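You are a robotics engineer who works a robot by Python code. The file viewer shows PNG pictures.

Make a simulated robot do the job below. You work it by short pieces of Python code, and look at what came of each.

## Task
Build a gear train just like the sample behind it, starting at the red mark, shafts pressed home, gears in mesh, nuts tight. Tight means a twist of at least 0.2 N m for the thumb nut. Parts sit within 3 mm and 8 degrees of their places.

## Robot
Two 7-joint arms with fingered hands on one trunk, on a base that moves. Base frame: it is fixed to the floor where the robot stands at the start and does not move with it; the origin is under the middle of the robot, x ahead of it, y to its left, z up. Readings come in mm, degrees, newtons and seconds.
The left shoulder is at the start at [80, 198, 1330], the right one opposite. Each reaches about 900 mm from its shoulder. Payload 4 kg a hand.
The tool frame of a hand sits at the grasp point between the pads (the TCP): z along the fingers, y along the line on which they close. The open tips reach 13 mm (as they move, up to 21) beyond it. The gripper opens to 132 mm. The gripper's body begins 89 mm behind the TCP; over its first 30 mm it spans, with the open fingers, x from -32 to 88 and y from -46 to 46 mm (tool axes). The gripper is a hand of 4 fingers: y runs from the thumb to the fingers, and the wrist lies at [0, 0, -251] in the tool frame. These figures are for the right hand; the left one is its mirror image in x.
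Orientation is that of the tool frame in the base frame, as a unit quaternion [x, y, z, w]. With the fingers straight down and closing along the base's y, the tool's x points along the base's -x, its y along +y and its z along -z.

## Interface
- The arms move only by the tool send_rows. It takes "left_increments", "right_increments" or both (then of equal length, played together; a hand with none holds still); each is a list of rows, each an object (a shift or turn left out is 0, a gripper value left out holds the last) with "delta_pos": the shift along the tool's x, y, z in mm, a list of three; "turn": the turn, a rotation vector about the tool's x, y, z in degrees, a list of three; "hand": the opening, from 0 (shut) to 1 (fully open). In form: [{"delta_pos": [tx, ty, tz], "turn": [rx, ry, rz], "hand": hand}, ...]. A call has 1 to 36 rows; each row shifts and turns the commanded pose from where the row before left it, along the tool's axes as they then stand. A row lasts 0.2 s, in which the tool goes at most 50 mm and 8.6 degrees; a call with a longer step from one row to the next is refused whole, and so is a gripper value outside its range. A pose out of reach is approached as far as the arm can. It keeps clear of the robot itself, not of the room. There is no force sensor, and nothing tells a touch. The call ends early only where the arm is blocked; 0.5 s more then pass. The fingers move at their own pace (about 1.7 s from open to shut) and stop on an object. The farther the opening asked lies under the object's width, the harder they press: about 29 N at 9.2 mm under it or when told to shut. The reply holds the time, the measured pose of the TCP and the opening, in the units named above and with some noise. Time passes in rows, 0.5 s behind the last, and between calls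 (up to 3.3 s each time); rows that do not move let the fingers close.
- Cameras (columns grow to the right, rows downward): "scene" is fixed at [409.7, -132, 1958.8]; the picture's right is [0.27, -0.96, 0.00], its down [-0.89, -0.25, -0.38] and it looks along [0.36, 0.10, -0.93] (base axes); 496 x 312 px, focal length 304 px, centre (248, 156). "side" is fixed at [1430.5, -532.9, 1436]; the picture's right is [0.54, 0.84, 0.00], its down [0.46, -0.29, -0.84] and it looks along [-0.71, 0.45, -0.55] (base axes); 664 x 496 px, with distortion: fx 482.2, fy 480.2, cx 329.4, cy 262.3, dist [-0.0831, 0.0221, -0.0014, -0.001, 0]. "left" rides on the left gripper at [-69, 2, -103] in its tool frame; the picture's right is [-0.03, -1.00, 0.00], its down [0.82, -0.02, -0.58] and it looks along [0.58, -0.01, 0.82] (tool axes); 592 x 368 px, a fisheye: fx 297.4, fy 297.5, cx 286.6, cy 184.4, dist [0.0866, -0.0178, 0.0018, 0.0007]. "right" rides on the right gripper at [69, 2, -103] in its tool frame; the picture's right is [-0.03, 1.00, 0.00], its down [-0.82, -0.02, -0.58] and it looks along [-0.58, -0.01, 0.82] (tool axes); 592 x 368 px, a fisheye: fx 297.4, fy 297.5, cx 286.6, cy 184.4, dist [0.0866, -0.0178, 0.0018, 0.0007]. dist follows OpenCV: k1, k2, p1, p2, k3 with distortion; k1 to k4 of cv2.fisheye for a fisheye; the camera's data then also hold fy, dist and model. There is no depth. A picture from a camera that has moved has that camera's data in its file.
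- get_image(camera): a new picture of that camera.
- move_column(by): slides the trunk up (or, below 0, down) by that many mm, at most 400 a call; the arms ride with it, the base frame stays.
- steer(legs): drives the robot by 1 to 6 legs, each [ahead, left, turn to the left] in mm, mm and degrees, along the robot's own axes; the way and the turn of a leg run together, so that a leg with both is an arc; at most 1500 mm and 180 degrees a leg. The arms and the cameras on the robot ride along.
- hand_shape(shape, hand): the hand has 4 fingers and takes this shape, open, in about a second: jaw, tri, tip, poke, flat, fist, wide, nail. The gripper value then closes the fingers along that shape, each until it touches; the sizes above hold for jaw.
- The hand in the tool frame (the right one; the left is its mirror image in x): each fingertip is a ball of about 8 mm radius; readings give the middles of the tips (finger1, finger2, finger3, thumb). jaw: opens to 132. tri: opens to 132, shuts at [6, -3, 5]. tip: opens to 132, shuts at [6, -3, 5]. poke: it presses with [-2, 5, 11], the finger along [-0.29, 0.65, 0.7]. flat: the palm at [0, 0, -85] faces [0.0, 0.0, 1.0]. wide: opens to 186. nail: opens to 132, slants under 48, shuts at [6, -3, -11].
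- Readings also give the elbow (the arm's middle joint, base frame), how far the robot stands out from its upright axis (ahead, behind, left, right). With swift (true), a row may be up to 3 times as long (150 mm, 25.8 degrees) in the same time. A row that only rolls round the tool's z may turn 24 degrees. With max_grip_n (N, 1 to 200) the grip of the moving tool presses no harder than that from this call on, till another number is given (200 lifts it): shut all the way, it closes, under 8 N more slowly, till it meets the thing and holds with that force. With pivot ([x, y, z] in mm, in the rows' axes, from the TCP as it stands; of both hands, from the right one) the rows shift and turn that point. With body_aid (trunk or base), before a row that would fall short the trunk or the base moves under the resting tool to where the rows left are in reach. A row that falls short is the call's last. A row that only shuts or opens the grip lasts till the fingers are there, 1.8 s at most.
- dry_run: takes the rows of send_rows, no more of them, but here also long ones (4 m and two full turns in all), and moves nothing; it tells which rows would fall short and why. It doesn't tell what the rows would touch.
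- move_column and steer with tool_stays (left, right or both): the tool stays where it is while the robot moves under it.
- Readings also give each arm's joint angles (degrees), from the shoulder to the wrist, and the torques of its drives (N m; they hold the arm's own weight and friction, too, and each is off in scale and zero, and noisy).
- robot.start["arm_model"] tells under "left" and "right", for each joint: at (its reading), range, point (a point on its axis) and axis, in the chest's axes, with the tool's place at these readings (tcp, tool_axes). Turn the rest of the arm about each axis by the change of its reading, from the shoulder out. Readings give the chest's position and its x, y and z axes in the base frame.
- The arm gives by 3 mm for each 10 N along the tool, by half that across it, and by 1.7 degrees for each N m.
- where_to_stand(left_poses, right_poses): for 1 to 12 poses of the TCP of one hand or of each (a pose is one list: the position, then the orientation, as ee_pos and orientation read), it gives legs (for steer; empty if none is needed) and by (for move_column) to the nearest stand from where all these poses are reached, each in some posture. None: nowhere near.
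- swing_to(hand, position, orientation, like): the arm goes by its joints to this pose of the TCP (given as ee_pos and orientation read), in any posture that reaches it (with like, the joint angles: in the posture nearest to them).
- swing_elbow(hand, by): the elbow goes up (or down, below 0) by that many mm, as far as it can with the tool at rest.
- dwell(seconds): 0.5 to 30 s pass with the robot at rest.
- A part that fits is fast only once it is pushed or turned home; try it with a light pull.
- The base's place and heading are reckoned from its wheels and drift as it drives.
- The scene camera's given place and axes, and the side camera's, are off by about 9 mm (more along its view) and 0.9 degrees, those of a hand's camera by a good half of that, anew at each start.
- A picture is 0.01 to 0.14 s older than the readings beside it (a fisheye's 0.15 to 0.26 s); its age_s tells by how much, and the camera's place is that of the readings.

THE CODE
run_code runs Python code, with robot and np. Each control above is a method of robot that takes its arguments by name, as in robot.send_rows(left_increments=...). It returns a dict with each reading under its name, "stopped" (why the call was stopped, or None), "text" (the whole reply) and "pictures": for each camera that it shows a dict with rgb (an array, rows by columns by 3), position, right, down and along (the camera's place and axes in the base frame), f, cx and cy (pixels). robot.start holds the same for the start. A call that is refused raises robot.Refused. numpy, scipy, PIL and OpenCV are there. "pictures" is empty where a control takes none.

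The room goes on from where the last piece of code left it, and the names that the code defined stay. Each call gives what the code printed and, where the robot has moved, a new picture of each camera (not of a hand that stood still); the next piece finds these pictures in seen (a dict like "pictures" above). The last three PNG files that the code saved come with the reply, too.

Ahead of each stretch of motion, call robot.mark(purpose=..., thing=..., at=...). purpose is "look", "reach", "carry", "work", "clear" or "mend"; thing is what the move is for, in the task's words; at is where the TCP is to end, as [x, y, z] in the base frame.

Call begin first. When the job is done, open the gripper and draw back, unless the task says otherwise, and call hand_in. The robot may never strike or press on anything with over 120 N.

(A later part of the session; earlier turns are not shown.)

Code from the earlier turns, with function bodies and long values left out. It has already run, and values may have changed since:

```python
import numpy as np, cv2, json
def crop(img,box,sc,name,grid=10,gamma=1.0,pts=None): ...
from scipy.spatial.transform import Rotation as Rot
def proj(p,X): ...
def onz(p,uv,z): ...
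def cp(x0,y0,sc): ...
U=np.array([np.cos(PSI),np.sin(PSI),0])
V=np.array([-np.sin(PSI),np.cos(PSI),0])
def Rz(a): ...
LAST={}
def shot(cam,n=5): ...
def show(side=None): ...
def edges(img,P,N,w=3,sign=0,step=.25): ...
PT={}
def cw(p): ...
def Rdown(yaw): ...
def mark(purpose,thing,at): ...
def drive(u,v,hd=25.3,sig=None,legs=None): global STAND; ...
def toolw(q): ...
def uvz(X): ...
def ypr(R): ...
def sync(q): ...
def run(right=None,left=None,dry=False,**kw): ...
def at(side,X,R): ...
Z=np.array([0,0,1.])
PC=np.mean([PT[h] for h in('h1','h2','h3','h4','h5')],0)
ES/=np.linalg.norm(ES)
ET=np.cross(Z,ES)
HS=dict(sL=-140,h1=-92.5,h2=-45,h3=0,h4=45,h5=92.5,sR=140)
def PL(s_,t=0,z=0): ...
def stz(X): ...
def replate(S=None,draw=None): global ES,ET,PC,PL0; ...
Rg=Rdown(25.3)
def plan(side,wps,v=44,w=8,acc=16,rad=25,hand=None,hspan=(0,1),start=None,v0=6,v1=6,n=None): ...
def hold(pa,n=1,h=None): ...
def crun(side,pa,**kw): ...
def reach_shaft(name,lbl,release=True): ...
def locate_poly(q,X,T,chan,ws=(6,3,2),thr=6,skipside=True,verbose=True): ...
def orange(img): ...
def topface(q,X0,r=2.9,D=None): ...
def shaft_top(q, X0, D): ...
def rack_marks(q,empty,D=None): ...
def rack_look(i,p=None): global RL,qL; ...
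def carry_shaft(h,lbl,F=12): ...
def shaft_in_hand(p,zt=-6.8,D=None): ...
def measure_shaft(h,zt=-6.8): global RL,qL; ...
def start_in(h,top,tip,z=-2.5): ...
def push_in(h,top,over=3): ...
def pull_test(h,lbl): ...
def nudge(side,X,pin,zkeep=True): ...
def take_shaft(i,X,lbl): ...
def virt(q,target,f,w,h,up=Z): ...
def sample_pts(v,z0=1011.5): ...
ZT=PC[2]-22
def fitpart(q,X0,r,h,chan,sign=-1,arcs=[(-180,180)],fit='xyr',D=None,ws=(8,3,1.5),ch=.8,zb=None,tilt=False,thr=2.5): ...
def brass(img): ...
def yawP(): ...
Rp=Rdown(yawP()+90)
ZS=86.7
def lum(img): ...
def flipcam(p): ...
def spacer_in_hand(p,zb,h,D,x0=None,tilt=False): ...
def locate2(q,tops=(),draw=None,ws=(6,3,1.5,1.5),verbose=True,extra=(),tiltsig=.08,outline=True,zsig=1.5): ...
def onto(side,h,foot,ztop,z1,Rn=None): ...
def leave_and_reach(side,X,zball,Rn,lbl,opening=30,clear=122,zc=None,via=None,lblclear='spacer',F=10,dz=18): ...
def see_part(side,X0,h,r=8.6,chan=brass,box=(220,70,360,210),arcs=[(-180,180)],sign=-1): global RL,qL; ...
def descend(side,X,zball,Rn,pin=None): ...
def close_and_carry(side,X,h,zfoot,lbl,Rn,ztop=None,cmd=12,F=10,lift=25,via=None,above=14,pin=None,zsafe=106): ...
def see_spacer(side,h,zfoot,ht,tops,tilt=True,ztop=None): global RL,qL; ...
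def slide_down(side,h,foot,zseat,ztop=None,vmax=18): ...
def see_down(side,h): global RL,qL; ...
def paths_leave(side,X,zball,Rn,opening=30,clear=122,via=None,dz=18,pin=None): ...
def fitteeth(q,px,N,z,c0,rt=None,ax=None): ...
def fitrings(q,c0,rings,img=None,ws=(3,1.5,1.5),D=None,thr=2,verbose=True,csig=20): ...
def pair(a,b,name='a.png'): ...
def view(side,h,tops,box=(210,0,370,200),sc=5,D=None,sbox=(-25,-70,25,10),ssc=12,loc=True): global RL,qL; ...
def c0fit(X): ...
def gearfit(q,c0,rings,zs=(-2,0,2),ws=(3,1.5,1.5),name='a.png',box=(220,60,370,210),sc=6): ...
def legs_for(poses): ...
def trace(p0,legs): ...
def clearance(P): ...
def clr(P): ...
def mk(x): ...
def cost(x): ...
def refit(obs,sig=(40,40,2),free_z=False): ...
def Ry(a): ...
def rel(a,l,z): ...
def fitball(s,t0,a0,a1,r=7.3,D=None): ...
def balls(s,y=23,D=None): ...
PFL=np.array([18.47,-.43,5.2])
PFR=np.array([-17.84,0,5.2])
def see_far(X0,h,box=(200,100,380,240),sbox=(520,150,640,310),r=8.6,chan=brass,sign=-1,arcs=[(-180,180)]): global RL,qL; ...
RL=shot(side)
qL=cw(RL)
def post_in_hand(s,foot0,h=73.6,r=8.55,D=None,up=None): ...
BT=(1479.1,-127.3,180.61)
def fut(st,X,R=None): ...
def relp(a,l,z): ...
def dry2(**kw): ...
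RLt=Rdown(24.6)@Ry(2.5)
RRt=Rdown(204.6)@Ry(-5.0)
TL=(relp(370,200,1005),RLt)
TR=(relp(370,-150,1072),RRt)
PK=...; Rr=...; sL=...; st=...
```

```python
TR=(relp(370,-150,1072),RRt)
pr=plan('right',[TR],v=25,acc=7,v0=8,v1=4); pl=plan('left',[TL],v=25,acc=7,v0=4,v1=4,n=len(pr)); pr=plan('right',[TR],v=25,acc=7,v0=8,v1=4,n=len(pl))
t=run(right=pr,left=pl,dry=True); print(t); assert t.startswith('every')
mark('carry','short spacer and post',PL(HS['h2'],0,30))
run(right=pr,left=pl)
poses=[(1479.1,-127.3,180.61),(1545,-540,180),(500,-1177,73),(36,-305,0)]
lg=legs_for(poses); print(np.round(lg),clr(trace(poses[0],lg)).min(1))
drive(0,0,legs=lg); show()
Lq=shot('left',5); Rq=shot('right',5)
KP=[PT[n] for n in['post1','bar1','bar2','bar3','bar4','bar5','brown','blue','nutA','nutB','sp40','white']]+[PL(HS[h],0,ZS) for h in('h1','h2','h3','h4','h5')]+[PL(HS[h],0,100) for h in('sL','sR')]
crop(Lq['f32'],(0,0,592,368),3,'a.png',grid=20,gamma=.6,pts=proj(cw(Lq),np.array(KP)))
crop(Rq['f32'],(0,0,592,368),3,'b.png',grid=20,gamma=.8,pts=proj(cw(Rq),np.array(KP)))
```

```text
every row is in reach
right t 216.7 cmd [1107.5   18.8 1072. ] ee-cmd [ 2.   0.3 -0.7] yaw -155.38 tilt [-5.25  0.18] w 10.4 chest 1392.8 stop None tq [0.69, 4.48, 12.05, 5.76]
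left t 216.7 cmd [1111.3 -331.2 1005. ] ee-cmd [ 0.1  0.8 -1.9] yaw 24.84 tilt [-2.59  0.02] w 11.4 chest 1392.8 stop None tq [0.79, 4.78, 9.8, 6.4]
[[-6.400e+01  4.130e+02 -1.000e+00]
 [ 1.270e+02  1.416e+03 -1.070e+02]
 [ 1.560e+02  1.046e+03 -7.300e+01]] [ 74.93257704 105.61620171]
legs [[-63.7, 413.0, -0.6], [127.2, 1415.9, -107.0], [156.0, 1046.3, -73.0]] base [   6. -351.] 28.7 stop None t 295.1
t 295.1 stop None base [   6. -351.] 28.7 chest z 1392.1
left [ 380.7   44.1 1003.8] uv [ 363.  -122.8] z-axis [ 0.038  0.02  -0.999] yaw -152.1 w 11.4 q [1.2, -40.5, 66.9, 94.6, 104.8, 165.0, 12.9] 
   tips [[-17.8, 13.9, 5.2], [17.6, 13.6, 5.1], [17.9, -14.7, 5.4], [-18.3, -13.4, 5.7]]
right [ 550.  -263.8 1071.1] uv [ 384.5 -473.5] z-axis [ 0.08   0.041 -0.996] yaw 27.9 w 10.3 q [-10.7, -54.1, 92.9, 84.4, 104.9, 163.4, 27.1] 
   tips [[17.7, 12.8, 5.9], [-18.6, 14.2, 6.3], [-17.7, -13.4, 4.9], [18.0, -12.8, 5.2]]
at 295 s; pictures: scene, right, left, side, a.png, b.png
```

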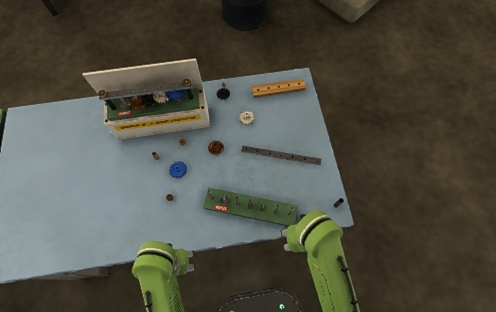

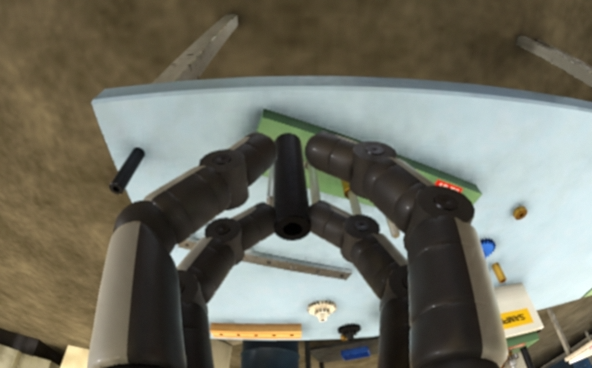

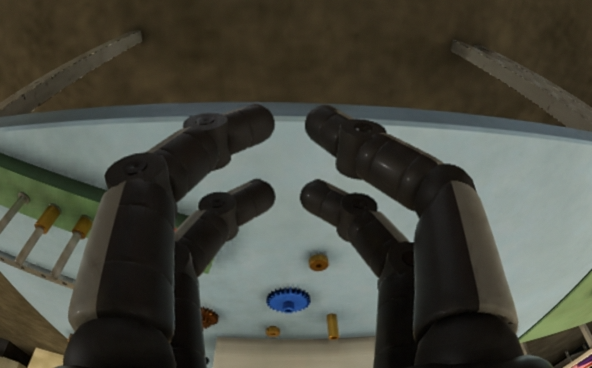

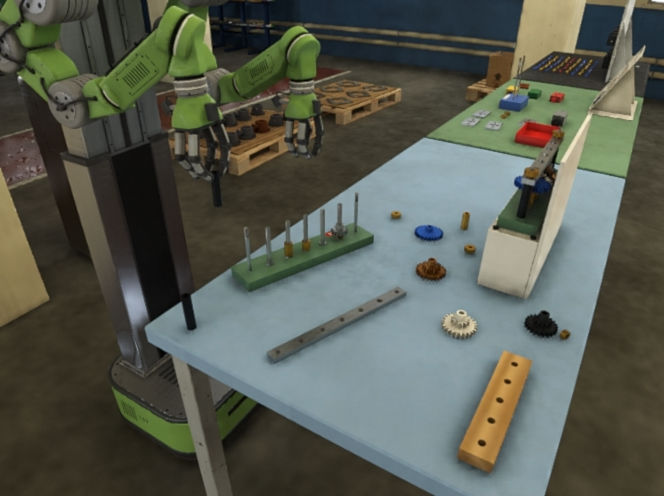

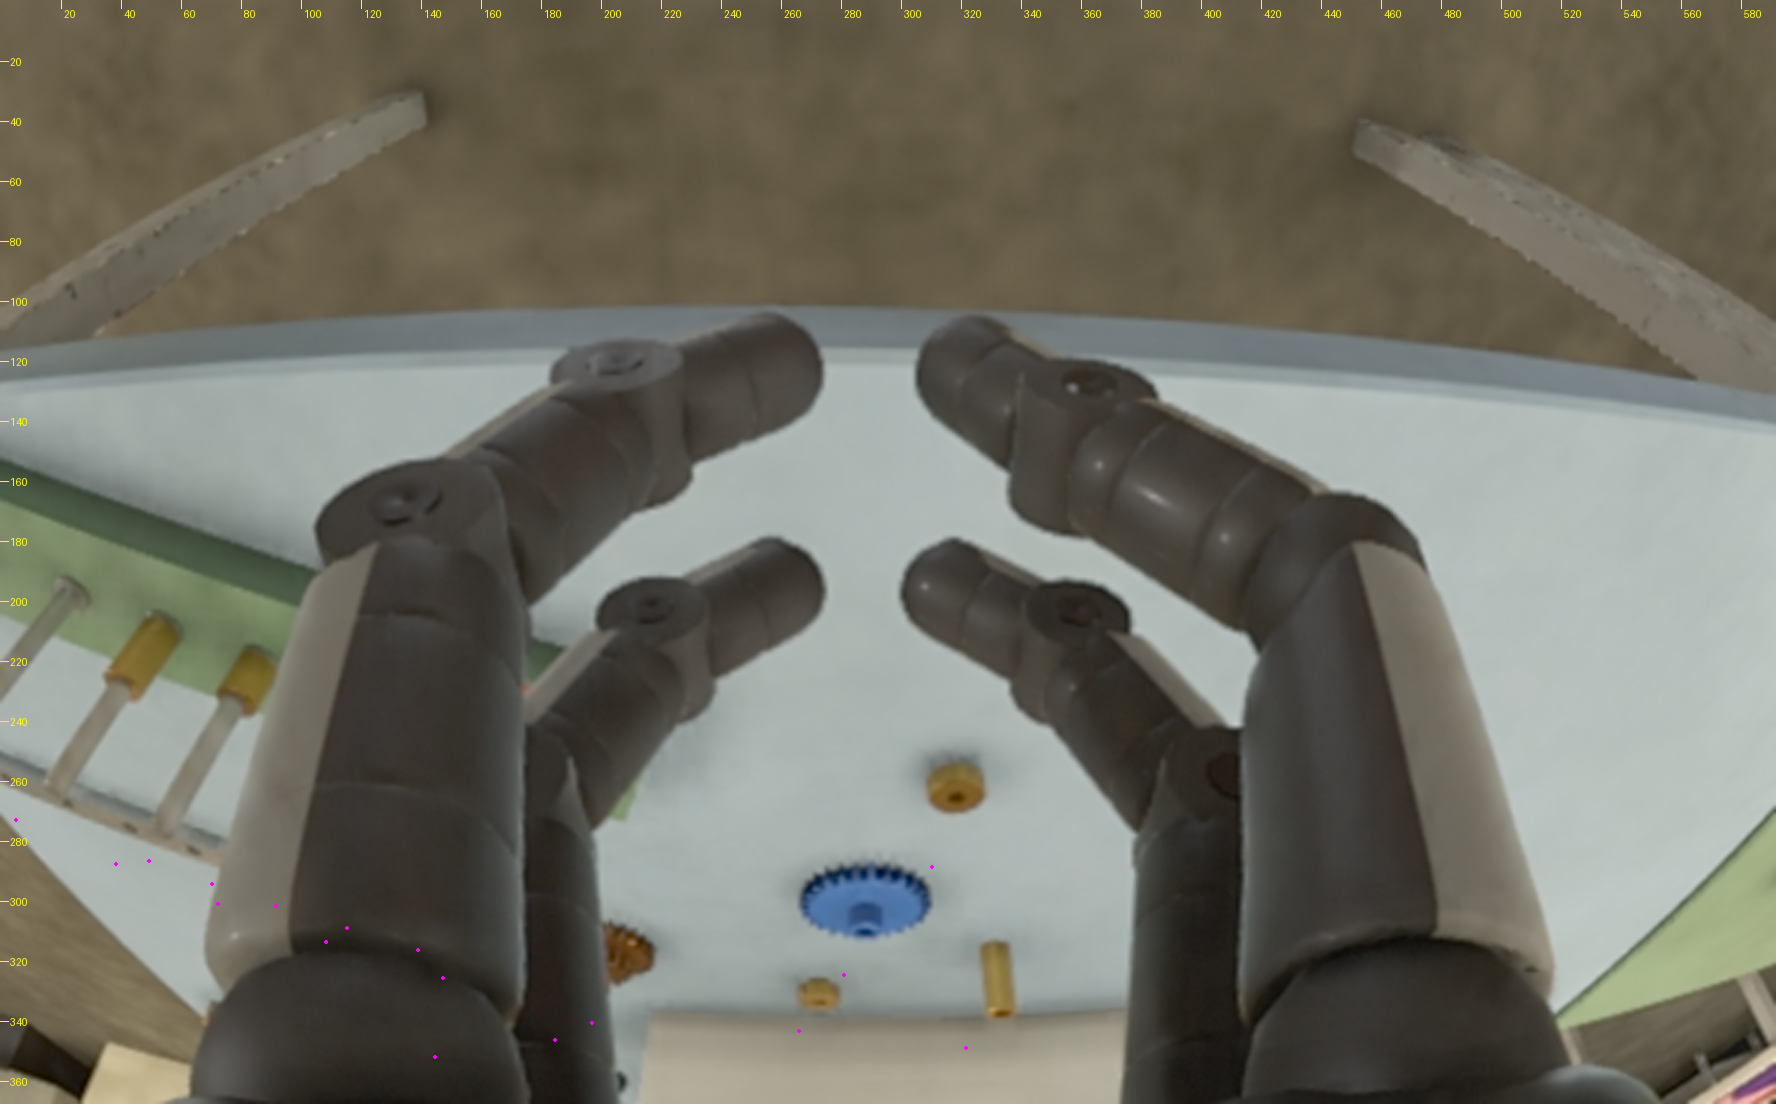

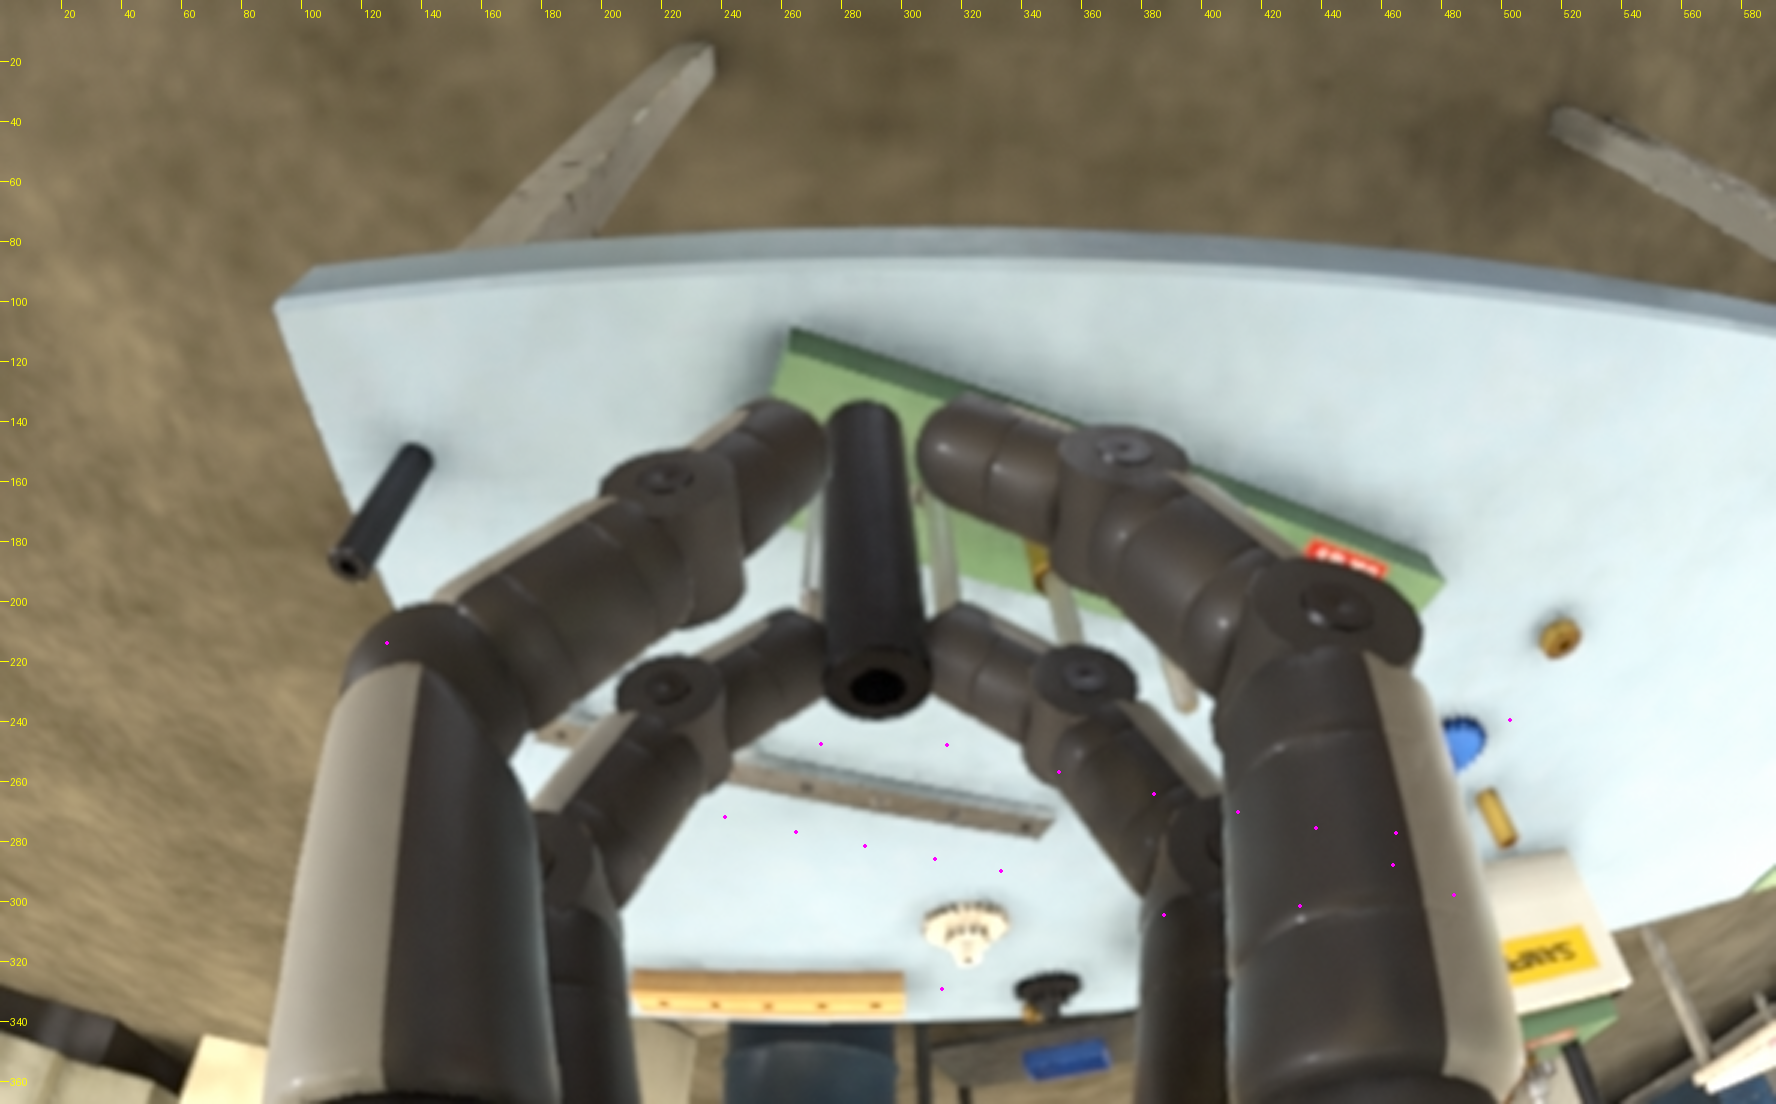

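```python
S=shot('side',12); Sw=cw(S); C=shot('scene',12); Cw=cw(C)
pair(crop(S['f32'],(520,305,585,350),14,None,grid=5,gamma=.8),crop(C['f32'],(208,74,240,106),20,None,grid=5,gamma=.8))
for z in(5,9): print(uvz(onz(Sw,np.array([[565.,334]]),ZT+z)))
print(LAST['text'])
```

```text
[1097.  -318.   864.9]
[1096.8 -323.5  868.9]
t: 295.1
left_ee_pos: [380.7, 44.1, 1003.8]
left_orientation: [0.97, 0.241, 0.021, -0.005]
left_width: 11.4
left_shape: jaw
left_fingertips: [[-17.8, 13.9, 5.2], [17.6, 13.6, 5.1], [17.9, -14.7, 5.4], [-18.3, -13.4, 5.7]]
left_joint angles: [1.2, -40.5, 66.9, 94.6, 104.8, 165.0, 12.9]
left_joint torques: [1.13, 4.38, 10.25, 5.85, -0.35, -0.18, -0.01]
left_elbow: [125.4, -100.0, 1130.6]
right_ee_pos: [550.0, -263.8, 1071.1]
right_orientation: [-0.241, 0.97, 0.01, 0.044]
right_width: 10.3
right_shape: jaw
right_fingertips: [[17.7, 12.8, 5.9], [-18.6, 14.2, 6.3], [-17.7, -13.4, 4.9], [18.0, -12.8, 5.2]]
right_joint angles: [-10.7, -54.1, 92.9, 84.4, 104.9, 163.4, 27.1]
right_joint torques: [0.5, 4.22, 12.09, 6.12, -0.09, 0.05, -0.04]
right_elbow: [313.9, -449.3, 1184.5]
trunk travel left (down, up): [-801.0, 39.0]
robot x, y, heading: [155.9, -315.0, 28.7]
stands out: [413.0, 275.0, 275.0, 285.0]
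chest position: [154.2, -311.8, 1392.1]
chest axes: [[0.8774, 0.4797, -0.0017], [-0.4797, 0.8774, -0.0003], [0.0014, 0.0011, 1.0]]
cut short: leg 2, 3
at 295 s; pictures: a.png
```

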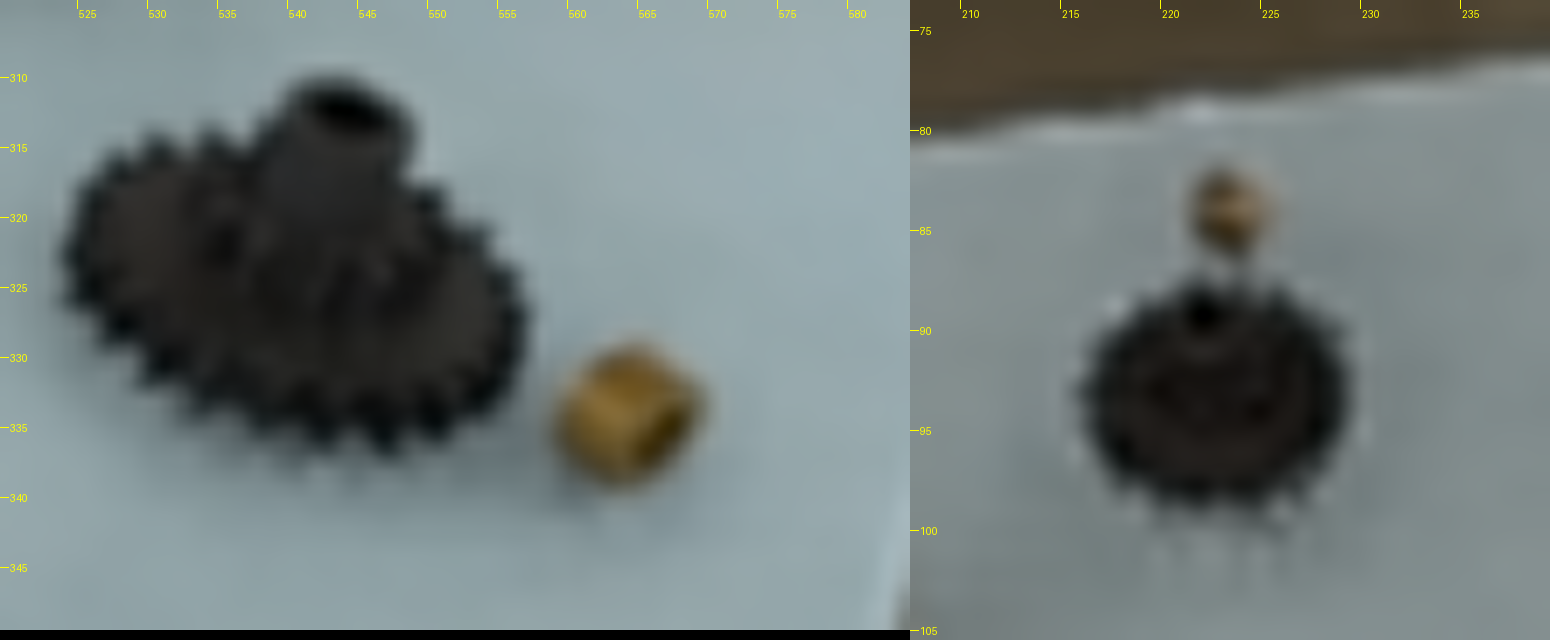

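```python
f=cp(0,0,3)
obs=[(Lq,f(955,795),PT['nutB']),(Lq,f(865,931),PT['blue']),(Lq,f(819,1001),PT['nutA']),(Lq,f(1000,1013),PT['sp40']),(Lq,f(57,787),PL(HS['h4'],0,ZS)),(Lq,f(165,829),PL(HS['h3'],0,ZS)),
(Rq,f(347,565),PT['post1']),(Rq,f(1560,642),PT['nutB']),(Rq,f(1025,827),PT['bar1']),(Rq,f(807,787),PT['bar4']),(Rq,f(967,962),PT['white']),(Rq,f(1506,841),PT['sp40']),(Rq,f(1186,705),PL(HS['h3'],0,ZS)),(Rq,f(790,352),PL(165,-37.5)),(Rq,f(1445,580),PL(-165,-37.5))]
refit(obs,sig=(100,100,5)); sync(cw(Lq)); sync(cw(Rq))
D=[]; foot,top=post_in_hand(Rq,np.array([-10.85,-1.29,70.84]),D=D)
print(uvz(onz(Cw,np.array([[223.3,84.]]),ZT+9)),uvz(onz(Cw,np.array([[222.1,89.]]),ZT+34)),uvz(onz(Sw,np.array([[543.7,312.2]]),ZT+34)))
```

```text
drift [ 5.34 40.84 -2.59] res [[0.3, -0.7], [-0.9, -1.8], [-0.9, -1.5], [-0.6, -1.5], [-2.7, -1.1], [-3.2, -0.8], [1.3, 0.7], [0.9, 2.6], [0.3, 0.6], [-0.5, 0.7], [-0.0, -0.0], [-0.0, 2.0], [1.7, 1.7], [0.7, 0.8], [0.9, 2.6]]
true base [  28.6 -316.8    0. ] 0.81
sync left [ 394.  -106.  1004.3] yaw -154.62 tilt [ 2.59 -0.05]
sync right [ 398.  -457.5 1071.7] yaw 25.40 tilt [ 5.26 -0.24]
post foot in tool [-11.48  -1.58  70.9 ] top [-16.57   0.05  -2.51] lean world [-1.82  0.81] (122, 0.13)
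[1095.9 -324.7  868.9] [1054.2 -315.8  893.9] [1051.  -314.5  893.9]
at 295 s; pictures: none, as the robot has not moved
```

```python
BT=(28.6,-316.8,.81)
for mid,end in[((440,240),(410,400)),((460,230),(420,420)),((480,230),(420,450))]:
    pl=plan('left',[(relp(*mid,1005),Rdown(165)),(relp(*end,1005),Rp)],rad=60,hand=30/132)
    t=run(left=pl,dry=True); print(mid,end,len(pl),t[:150])
    if t.startswith('every'): break
assert t.startswith('every')
mark('clear','left hand out of the way',relp(*end,1005)); run(left=pl)
mark('carry','post',PL(HS['sL'],0,70))
drive(0,0,legs=legs_for([BT,(404,-303,0)])); show()
Lq=shot('left',5); Rq=shot('right',5)
crop(Lq['f32'],(0,0,592,368),3,'a.png',grid=20,gamma=.6,pts=proj(cw(Lq),np.array(KP)))
crop(Rq['f32'],(0,0,592,368),3,'b.png',grid=20,gamma=.8,pts=proj(cw(Rq),np.array(KP)))
```

```text
(440, 240) (410, 400) 17 every row is in reach
left t 299.7 cmd [ 432.9   89.  1005. ] ee-cmd [-0.4  0.9  0.8] yaw 93.49 tilt [-0.11 -0.04] w 28.9 chest 1389.9 stop None tq [0.62, 8.19, 13.13, 6.65]
legs [[375.5, 11.1, -0.8]] base [ 381. -317.] 28.0 stop None t 303.0
t 303.0 stop None base [ 381. -317.] 28.0 chest z 1389.8
left [ 660.6  417.  1004.7] uv [775.4  94.7] z-axis [-0.006 -0.    -1.   ] yaw 95.4 w 29.0 q [30.9, -27.4, 87.7, 49.3, 124.9, 141.4, -108.6] 
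   tips [[-17.6, 23.0, 5.7], [18.0, 22.9, 5.4], [18.6, -23.0, 6.9], [-17.6, -22.8, 5.4]]
right [ 880.1  -81.8 1070.9] uv [ 760.7 -450.1] z-axis [ 0.083  0.039 -0.996] yaw 27.2 w 11.0 q [-10.7, -54.0, 93.1, 84.4, 103.7, 164.6, 25.9] 
   tips [[17.7, 12.8, 5.9], [-17.7, 13.9, 5.6], [-18.0, -13.2, 5.0], [18.0, -12.8, 5.2]]
at 304 s; pictures: scene, right, left, side, a.png, b.png
```

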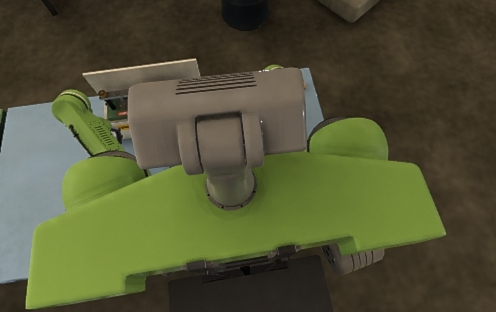

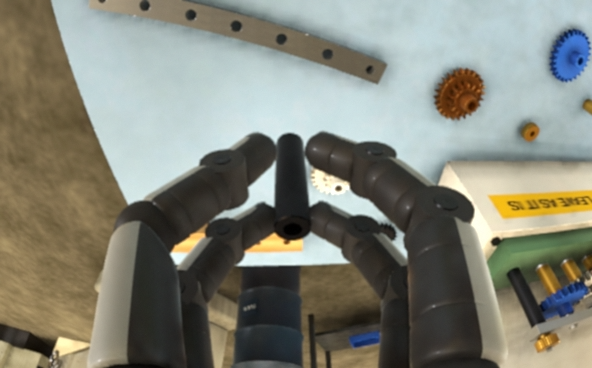

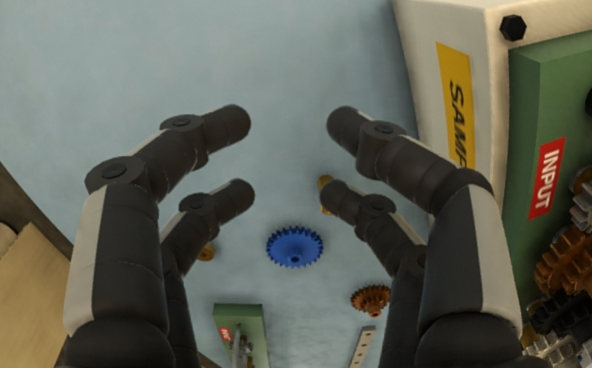

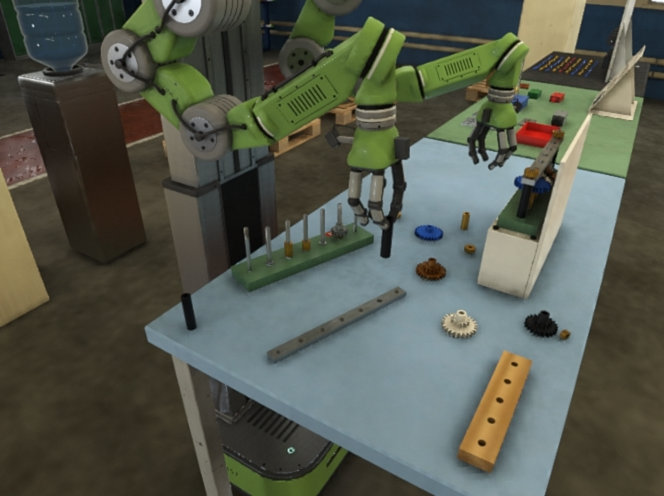

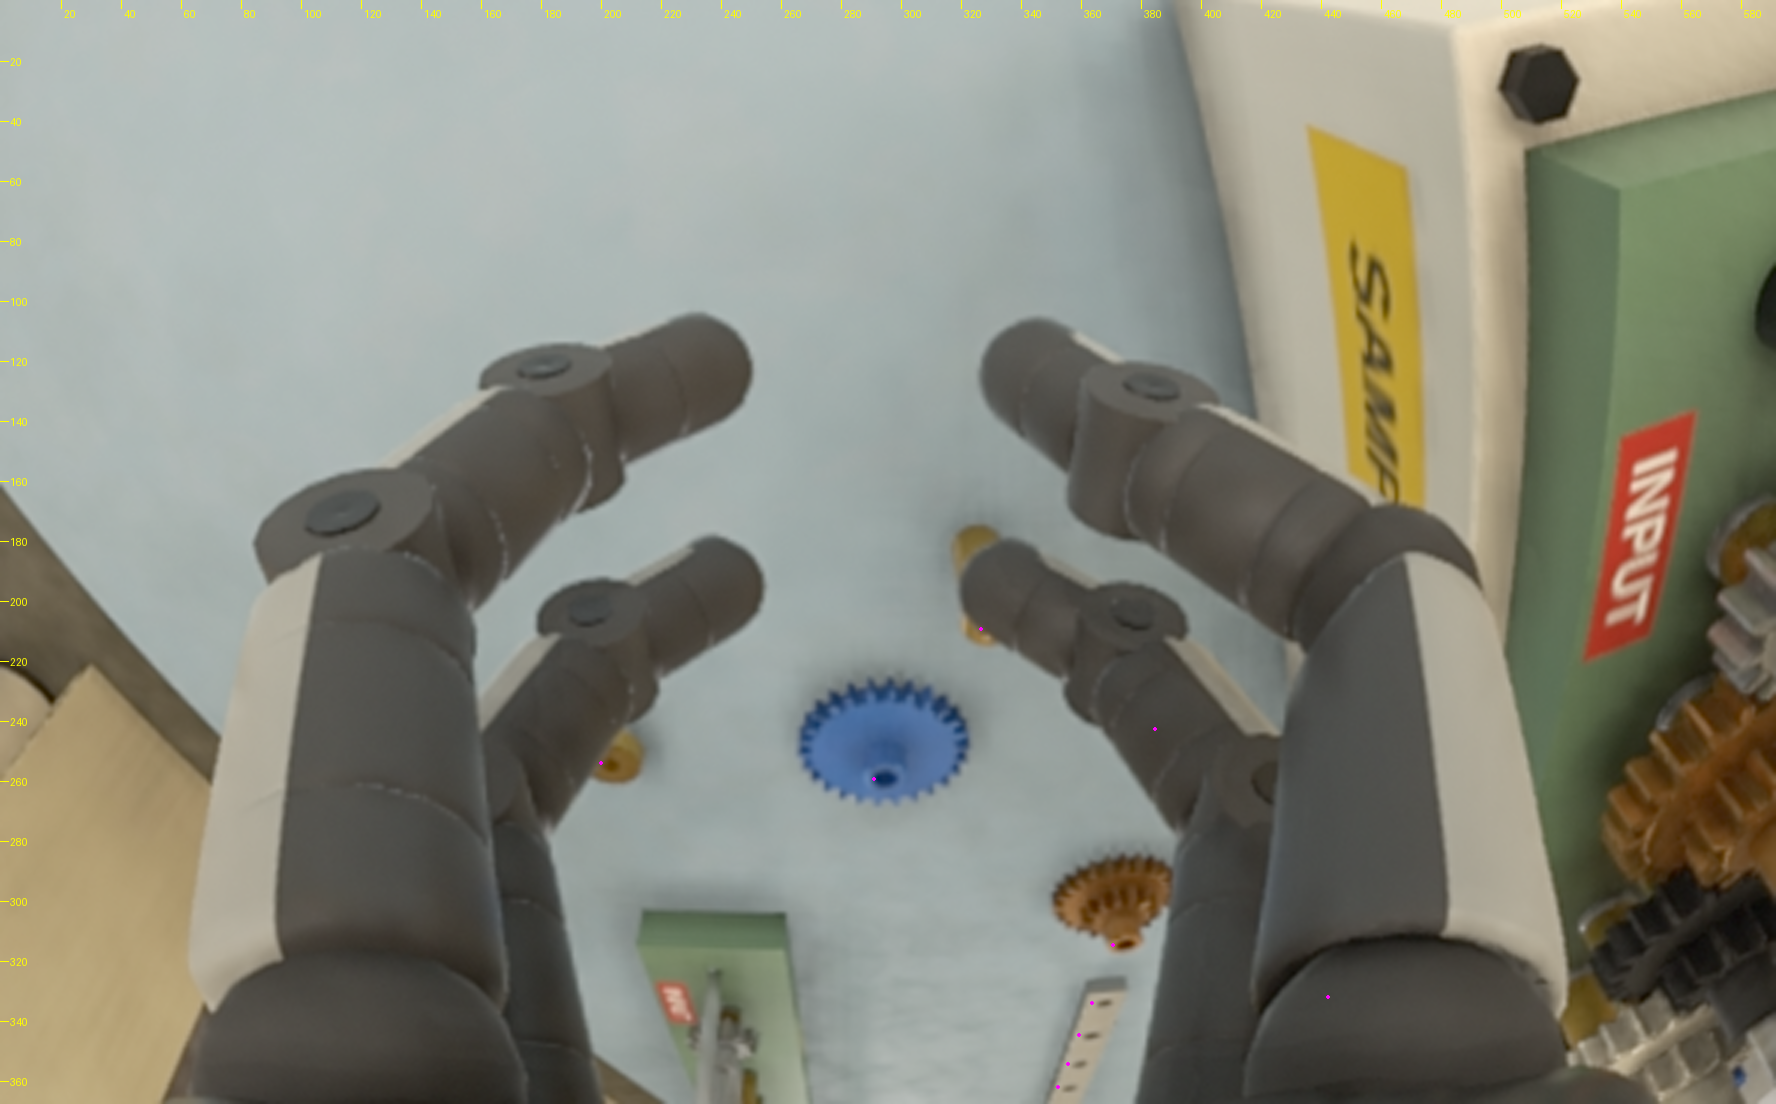

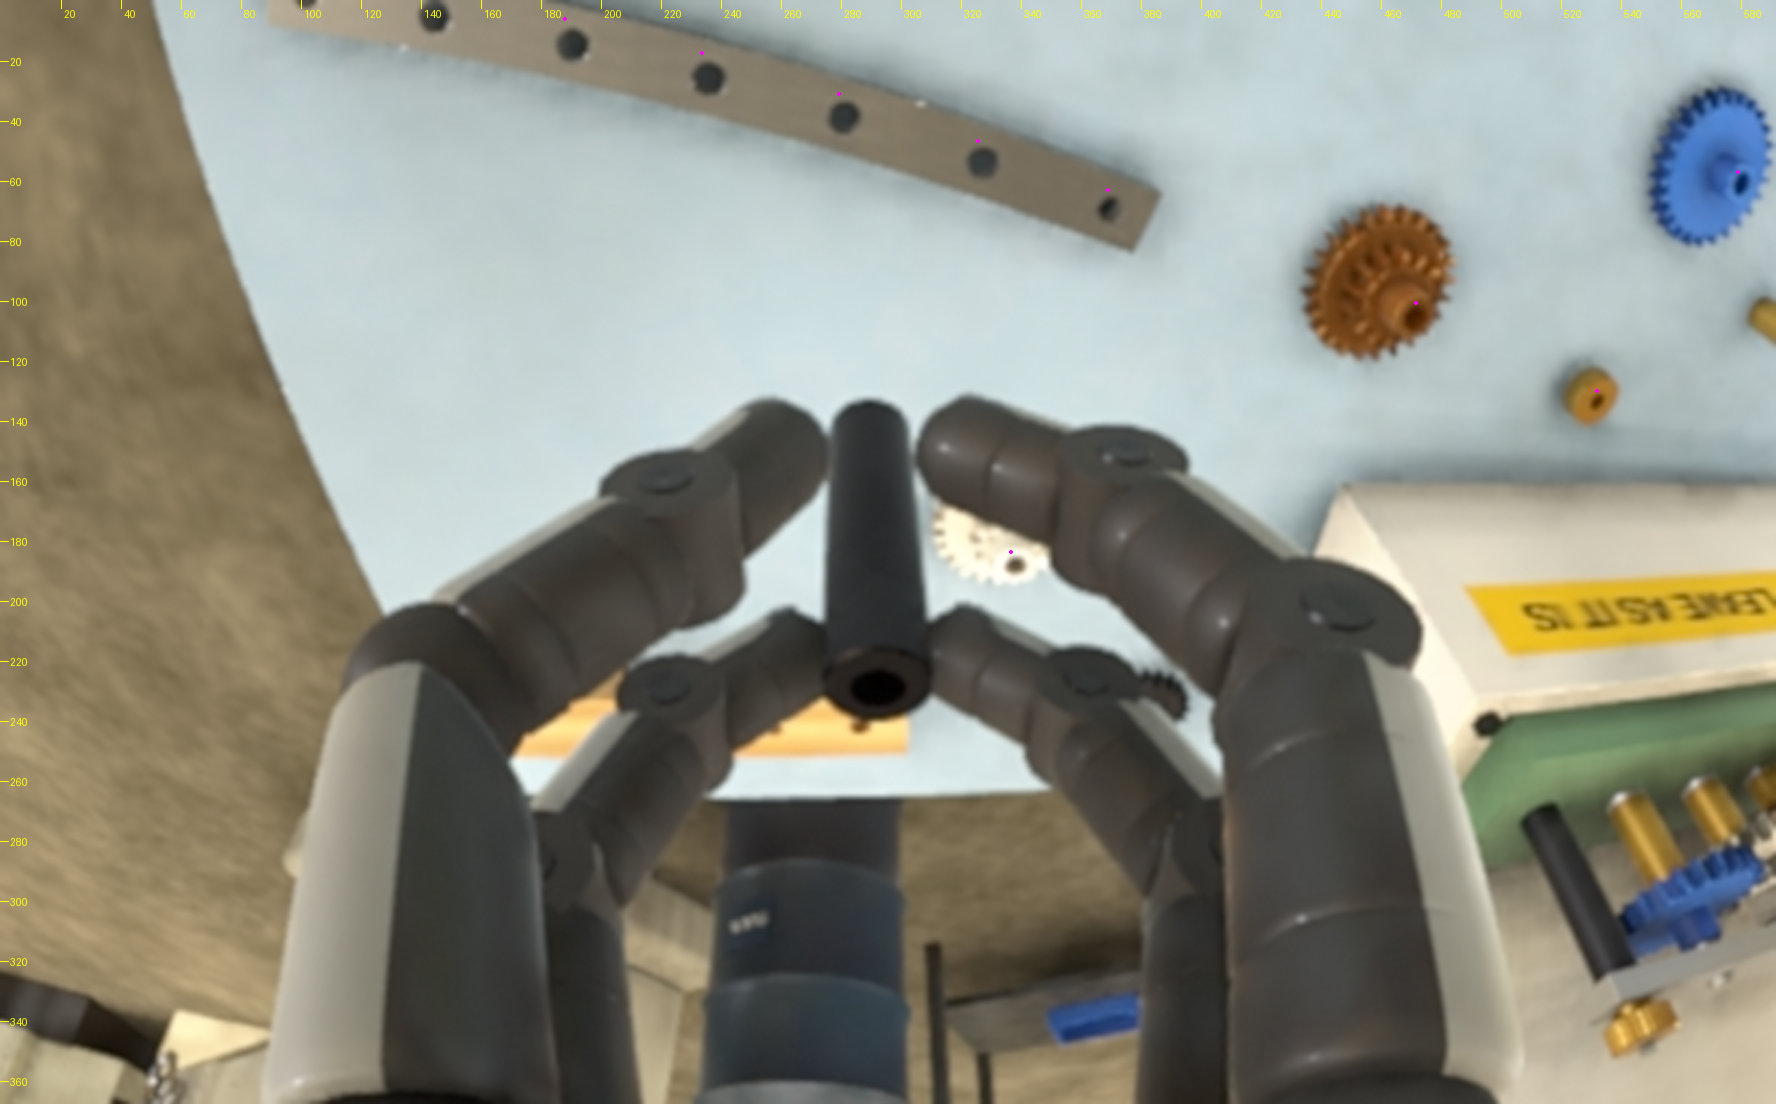

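```python
f=cp(0,0,3)
obs=[(Lq,f(612,764),PT['nutB']),(Lq,f(884,778),PT['blue']),(Lq,f(1125,943),PT['brown']),(Lq,f(1103,1003),PT['bar1']),(Lq,f(1091,1036),PT['bar2']),
(Rq,f(1109,208),PT['bar1']),(Rq,f(982,162),PT['bar2']),(Rq,f(844,117),PT['bar3']),(Rq,f(708,78),PT['bar4']),(Rq,f(572,45),PT['bar5']),(Rq,f(1016,565),PT['white']),(Rq,f(1414,316),PT['brown']),(Rq,f(1740,183),PT['blue']),(Rq,f(1596,401),PT['nutA'])]
refit(obs); sync(cw(Lq)); sync(cw(Rq)); replate(cw(shot('side',10))); Rp=Rdown(yawP()+90); print(yawP())
D=[]; foot,top=post_in_hand(Rq,np.array([-11.2,-1.5,70.9]),D=D)
def upright(Rn,foot,top):
    a=Rn@(top-foot); a/=np.linalg.norm(a); w=np.cross(a,Z); return Rot.from_rotvec(w/np.linalg.norm(w)*np.arcsin(np.linalg.norm(w))).as_matrix()@Rn
Rn=upright(Rp,foot,top); print(ypr(Rn))
side='right'; hv=PL(HS['sL'],0,100+13)-Rn@foot; print(uvz(hv))
pa=plan(side,[(hv+np.array([0,0,6])+25*U-25*V,Rn),(hv,Rn)],v=30,acc=7,v0=4,v1=3,rad=20)
print(run(right=pa,dry=True))
```

```text
drift [ 7.04 25.45 -3.11] res [[-0.9, -0.9], [-0.0, -0.9], [-0.4, -0.7], [-0.3, -1.0], [-0.4, -1.2], [-0.0, 0.2], [-0.3, 0.0], [-0.5, 0.1], [-0.2, 0.1], [-0.2, -0.2], [-0.3, 0.2], [0.4, 0.5], [-1.3, -0.2], [0.1, -0.2]]
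true base [ 398.5 -296.7    0. ] -0.41
sync left [ 812.7   94.1 1004.8] yaw 92.25 tilt [-0.09  0.  ]
sync right [ 769.2 -449.6 1072. ] yaw 24.09 tilt [ 5.26 -0.26]
plate moved [ 0.73  0.06 -0.01] res 0.15
3.8175617486846534
post foot in tool [-11.52  -0.17  70.93] top [-16.66   0.03  -2.49] lean world [-1.28 -0.24] (128, 0.1)
yaw 93.81 tilt [1.32 3.78]
[ 598.6 -230.7 1064.8]
every row is in reach
at 304 s; pictures: scene, side
```

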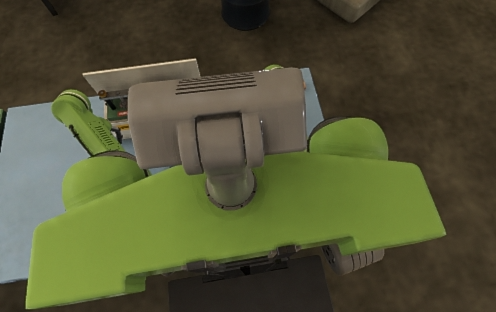

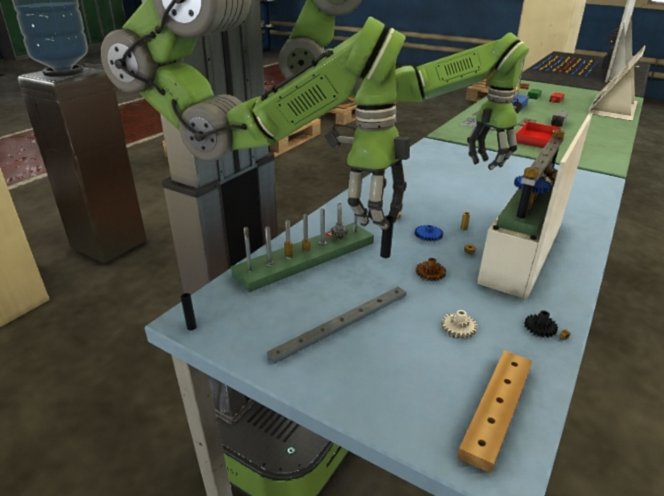

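```python
run(right=hold(pa))
view(side,'sL',('h1','h2'),box=(210,0,370,250),sc=4,sbox=(-25,-90,25,10),ssc=10)
p,R=toolw(qL); print('foot',stz(p+R@foot)-[HS['sL'],0,100],'top',stz(p+R@top)-[HS['sL'],0,0])
```

```text
right t 307.4 cmd [ 598.6 -230.7 1064.8] ee-cmd [-0.5 -0.8 -2. ] yaw 93.45 tilt [1.28 3.87] w 10.7 chest 1388.5 stop None tq [0.71, 3.87, 12.15, 6.36]
locate n [66, 51, 28, 0] med [0.07, 0.15, 0.12, None] shift [ 1.19 -0.37  4.07] [0.52 0.08 0.16] bias [ 0.92  0.35 -0.34  0.  ] sig [0.14 0.27 0.7 ]
tool [-1.2134e+02 -1.4000e-01  1.8580e+02] yaw 93.72 tilt [1.35 4.21] [[17.7, 12.8, 5.9], [-17.7, 13.9, 5.6], [-18.0, -13.2, 5.0], [18.0, -12.8, 5.2]]
foot [ 1.72 -0.32 15.97] top [ 2.2500e+00 -1.4000e-01  1.8957e+02]
at 308 s; pictures: scene, right, side, a.png
```

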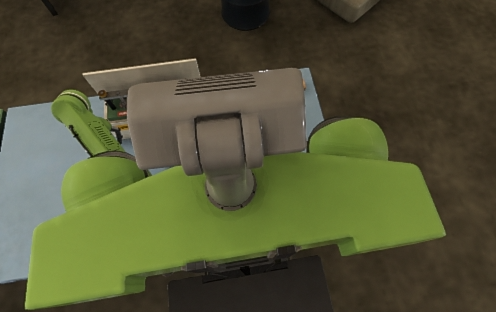

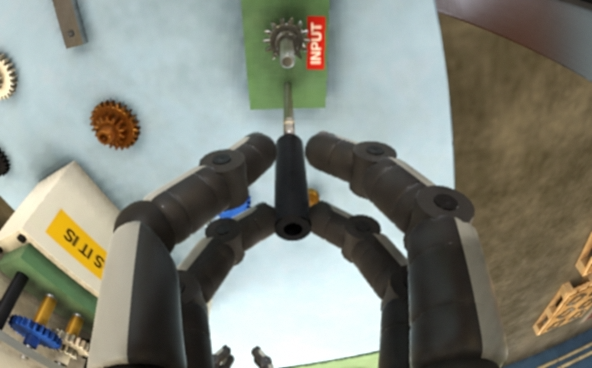

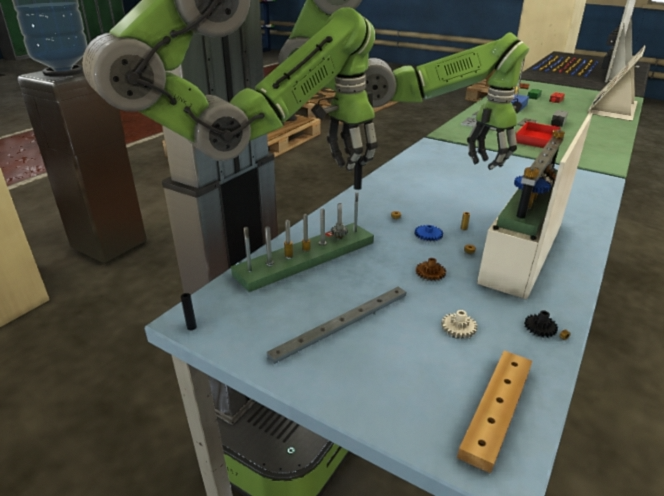

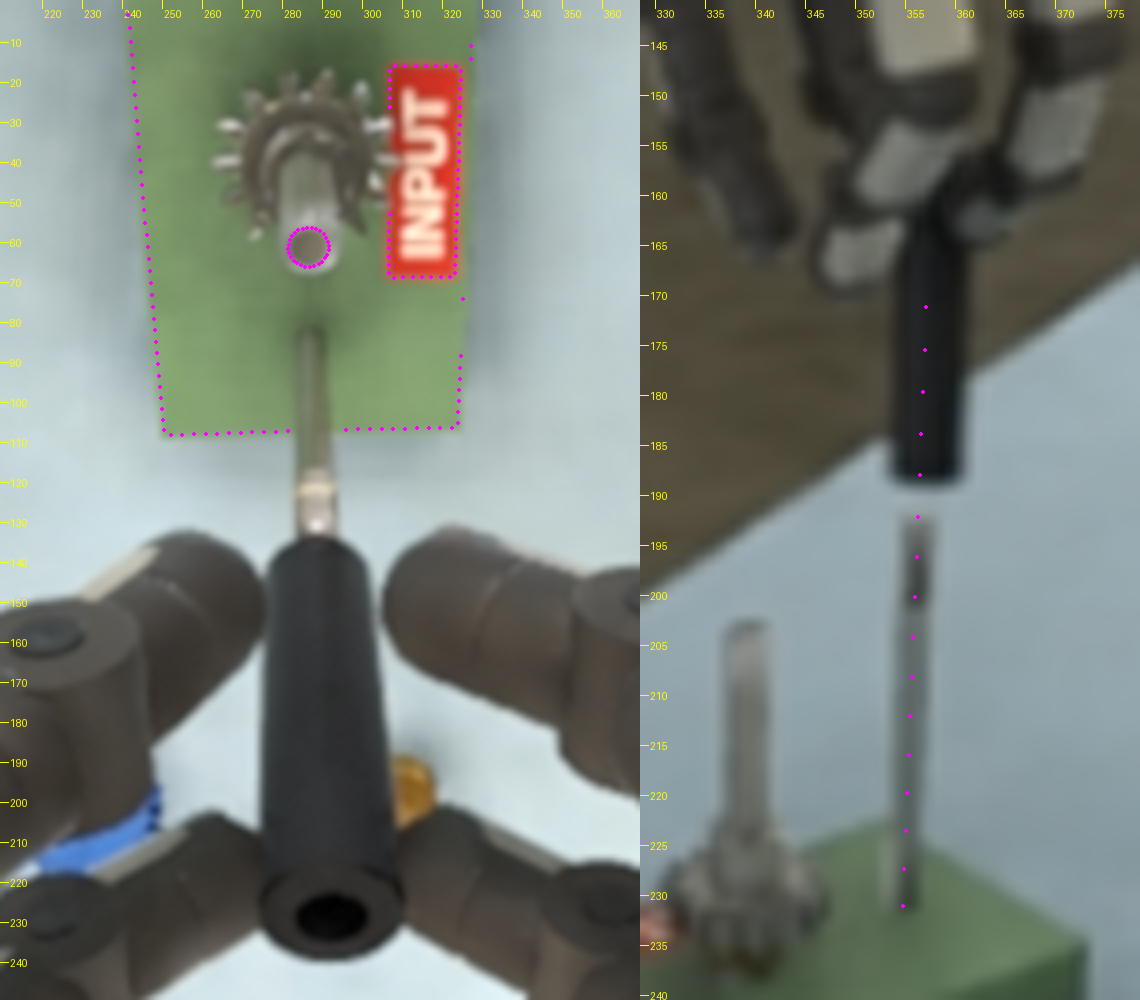

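```python
def axis_off(q,c,zs,r,chan,sign,w=2.5,D=None):
    """sideways offset (mm, towards the picture's right) of an upright cylinder's silhouette from the vertical through c, at heights zs"""
    d=c-q['position']; d[2]=0; d/=np.linalg.norm(d); e=np.cross(d,Z); e*=np.sign(e@q['right']); off=np.zeros(len(zs)); wid=off*0+r
    for it in range(3):
        o=[]
        for sg in(-1,1):
            X=np.array([np.r_[c[:2],z]+e*(a+sg*r) for z,a in zip(zs,off)]); P=proj(q,X); N=proj(q,X+sg*e*.3)-P; k=np.linalg.norm(N,axis=1)/.3; N/=np.linalg.norm(N,axis=1)[:,None]
            E,st=edges(chan,P,N,w=w if it==0 else 1.75,sign=sign); o.append(off+sg*(r+((E-P)*N).sum(1)/k))
            if D is not None and it==2: D.extend(E)
        raw=(o[0]+o[1])/2; off=np.full(len(zs),np.median(raw)); wid=(o[1]-o[0])/2
    return raw,wid,np.array([e@ES,e@ET])
S=shot('side',16); Sw=cw(S); D=[]; c=PL(HS['sL'])
a,w,e=axis_off(Sw,c,PC[2]+np.array([113,115,117,119]),8.5,lum(S['f32']),1,D=D); print('post',a.round(2),w.round(2),e)
a2,w,e=axis_off(Sw,c,PC[2]+np.array([60,70,80,85,90,94]),4,lum(S['f32']),1,D=D); print('stud',a2.round(2),w.round(2))
D2=[]; foot,top=post_in_hand(RL,foot,D=D2); p,R=toolw(qL); print('foot',stz(p+R@foot)-[HS['sL'],0,100])
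a3,w,e3=axis_off(qL,c,PC[2]+np.array([50,55,60,70,80,90]),4,RL['f32'],0,D=D2); print('stud in hand picture',a3.round(2),w.round(2),e3)
c_=proj(Sw,c+100*Z)[0]
pair(crop(RL['f32'],(250,70,330,170),9,None,grid=10,gamma=.8,pts=D2),crop(S['f32'],(c_[0]-15,c_[1]-20,c_[0]+15,c_[1]+20),22,None,grid=5,gamma=.8,pts=D))
```

```text
post [1.36 1.41 1.5  1.47] [8.28 8.2  8.05 8.11] [-0.75855983  0.65160339]
stud [ 0.05 -0.34  0.12  0.31  0.14  0.17] [3.98 4.   3.21 3.06 3.21 3.79]
post foot in tool [-12.02  -0.54  70.96] top [-16.75   0.21  -2.49] lean world [-0.32 -0.22] (124, 0.11)
foot [ 1.21  0.05 15.97]
stud in hand picture [ 0.26  0.2   0.19  0.23 -0.27  0.28] [3.86 3.7  3.72 3.77 3.72 4.03] [ 0.01005795 -0.99994942]
at 308 s; pictures: a.png
```

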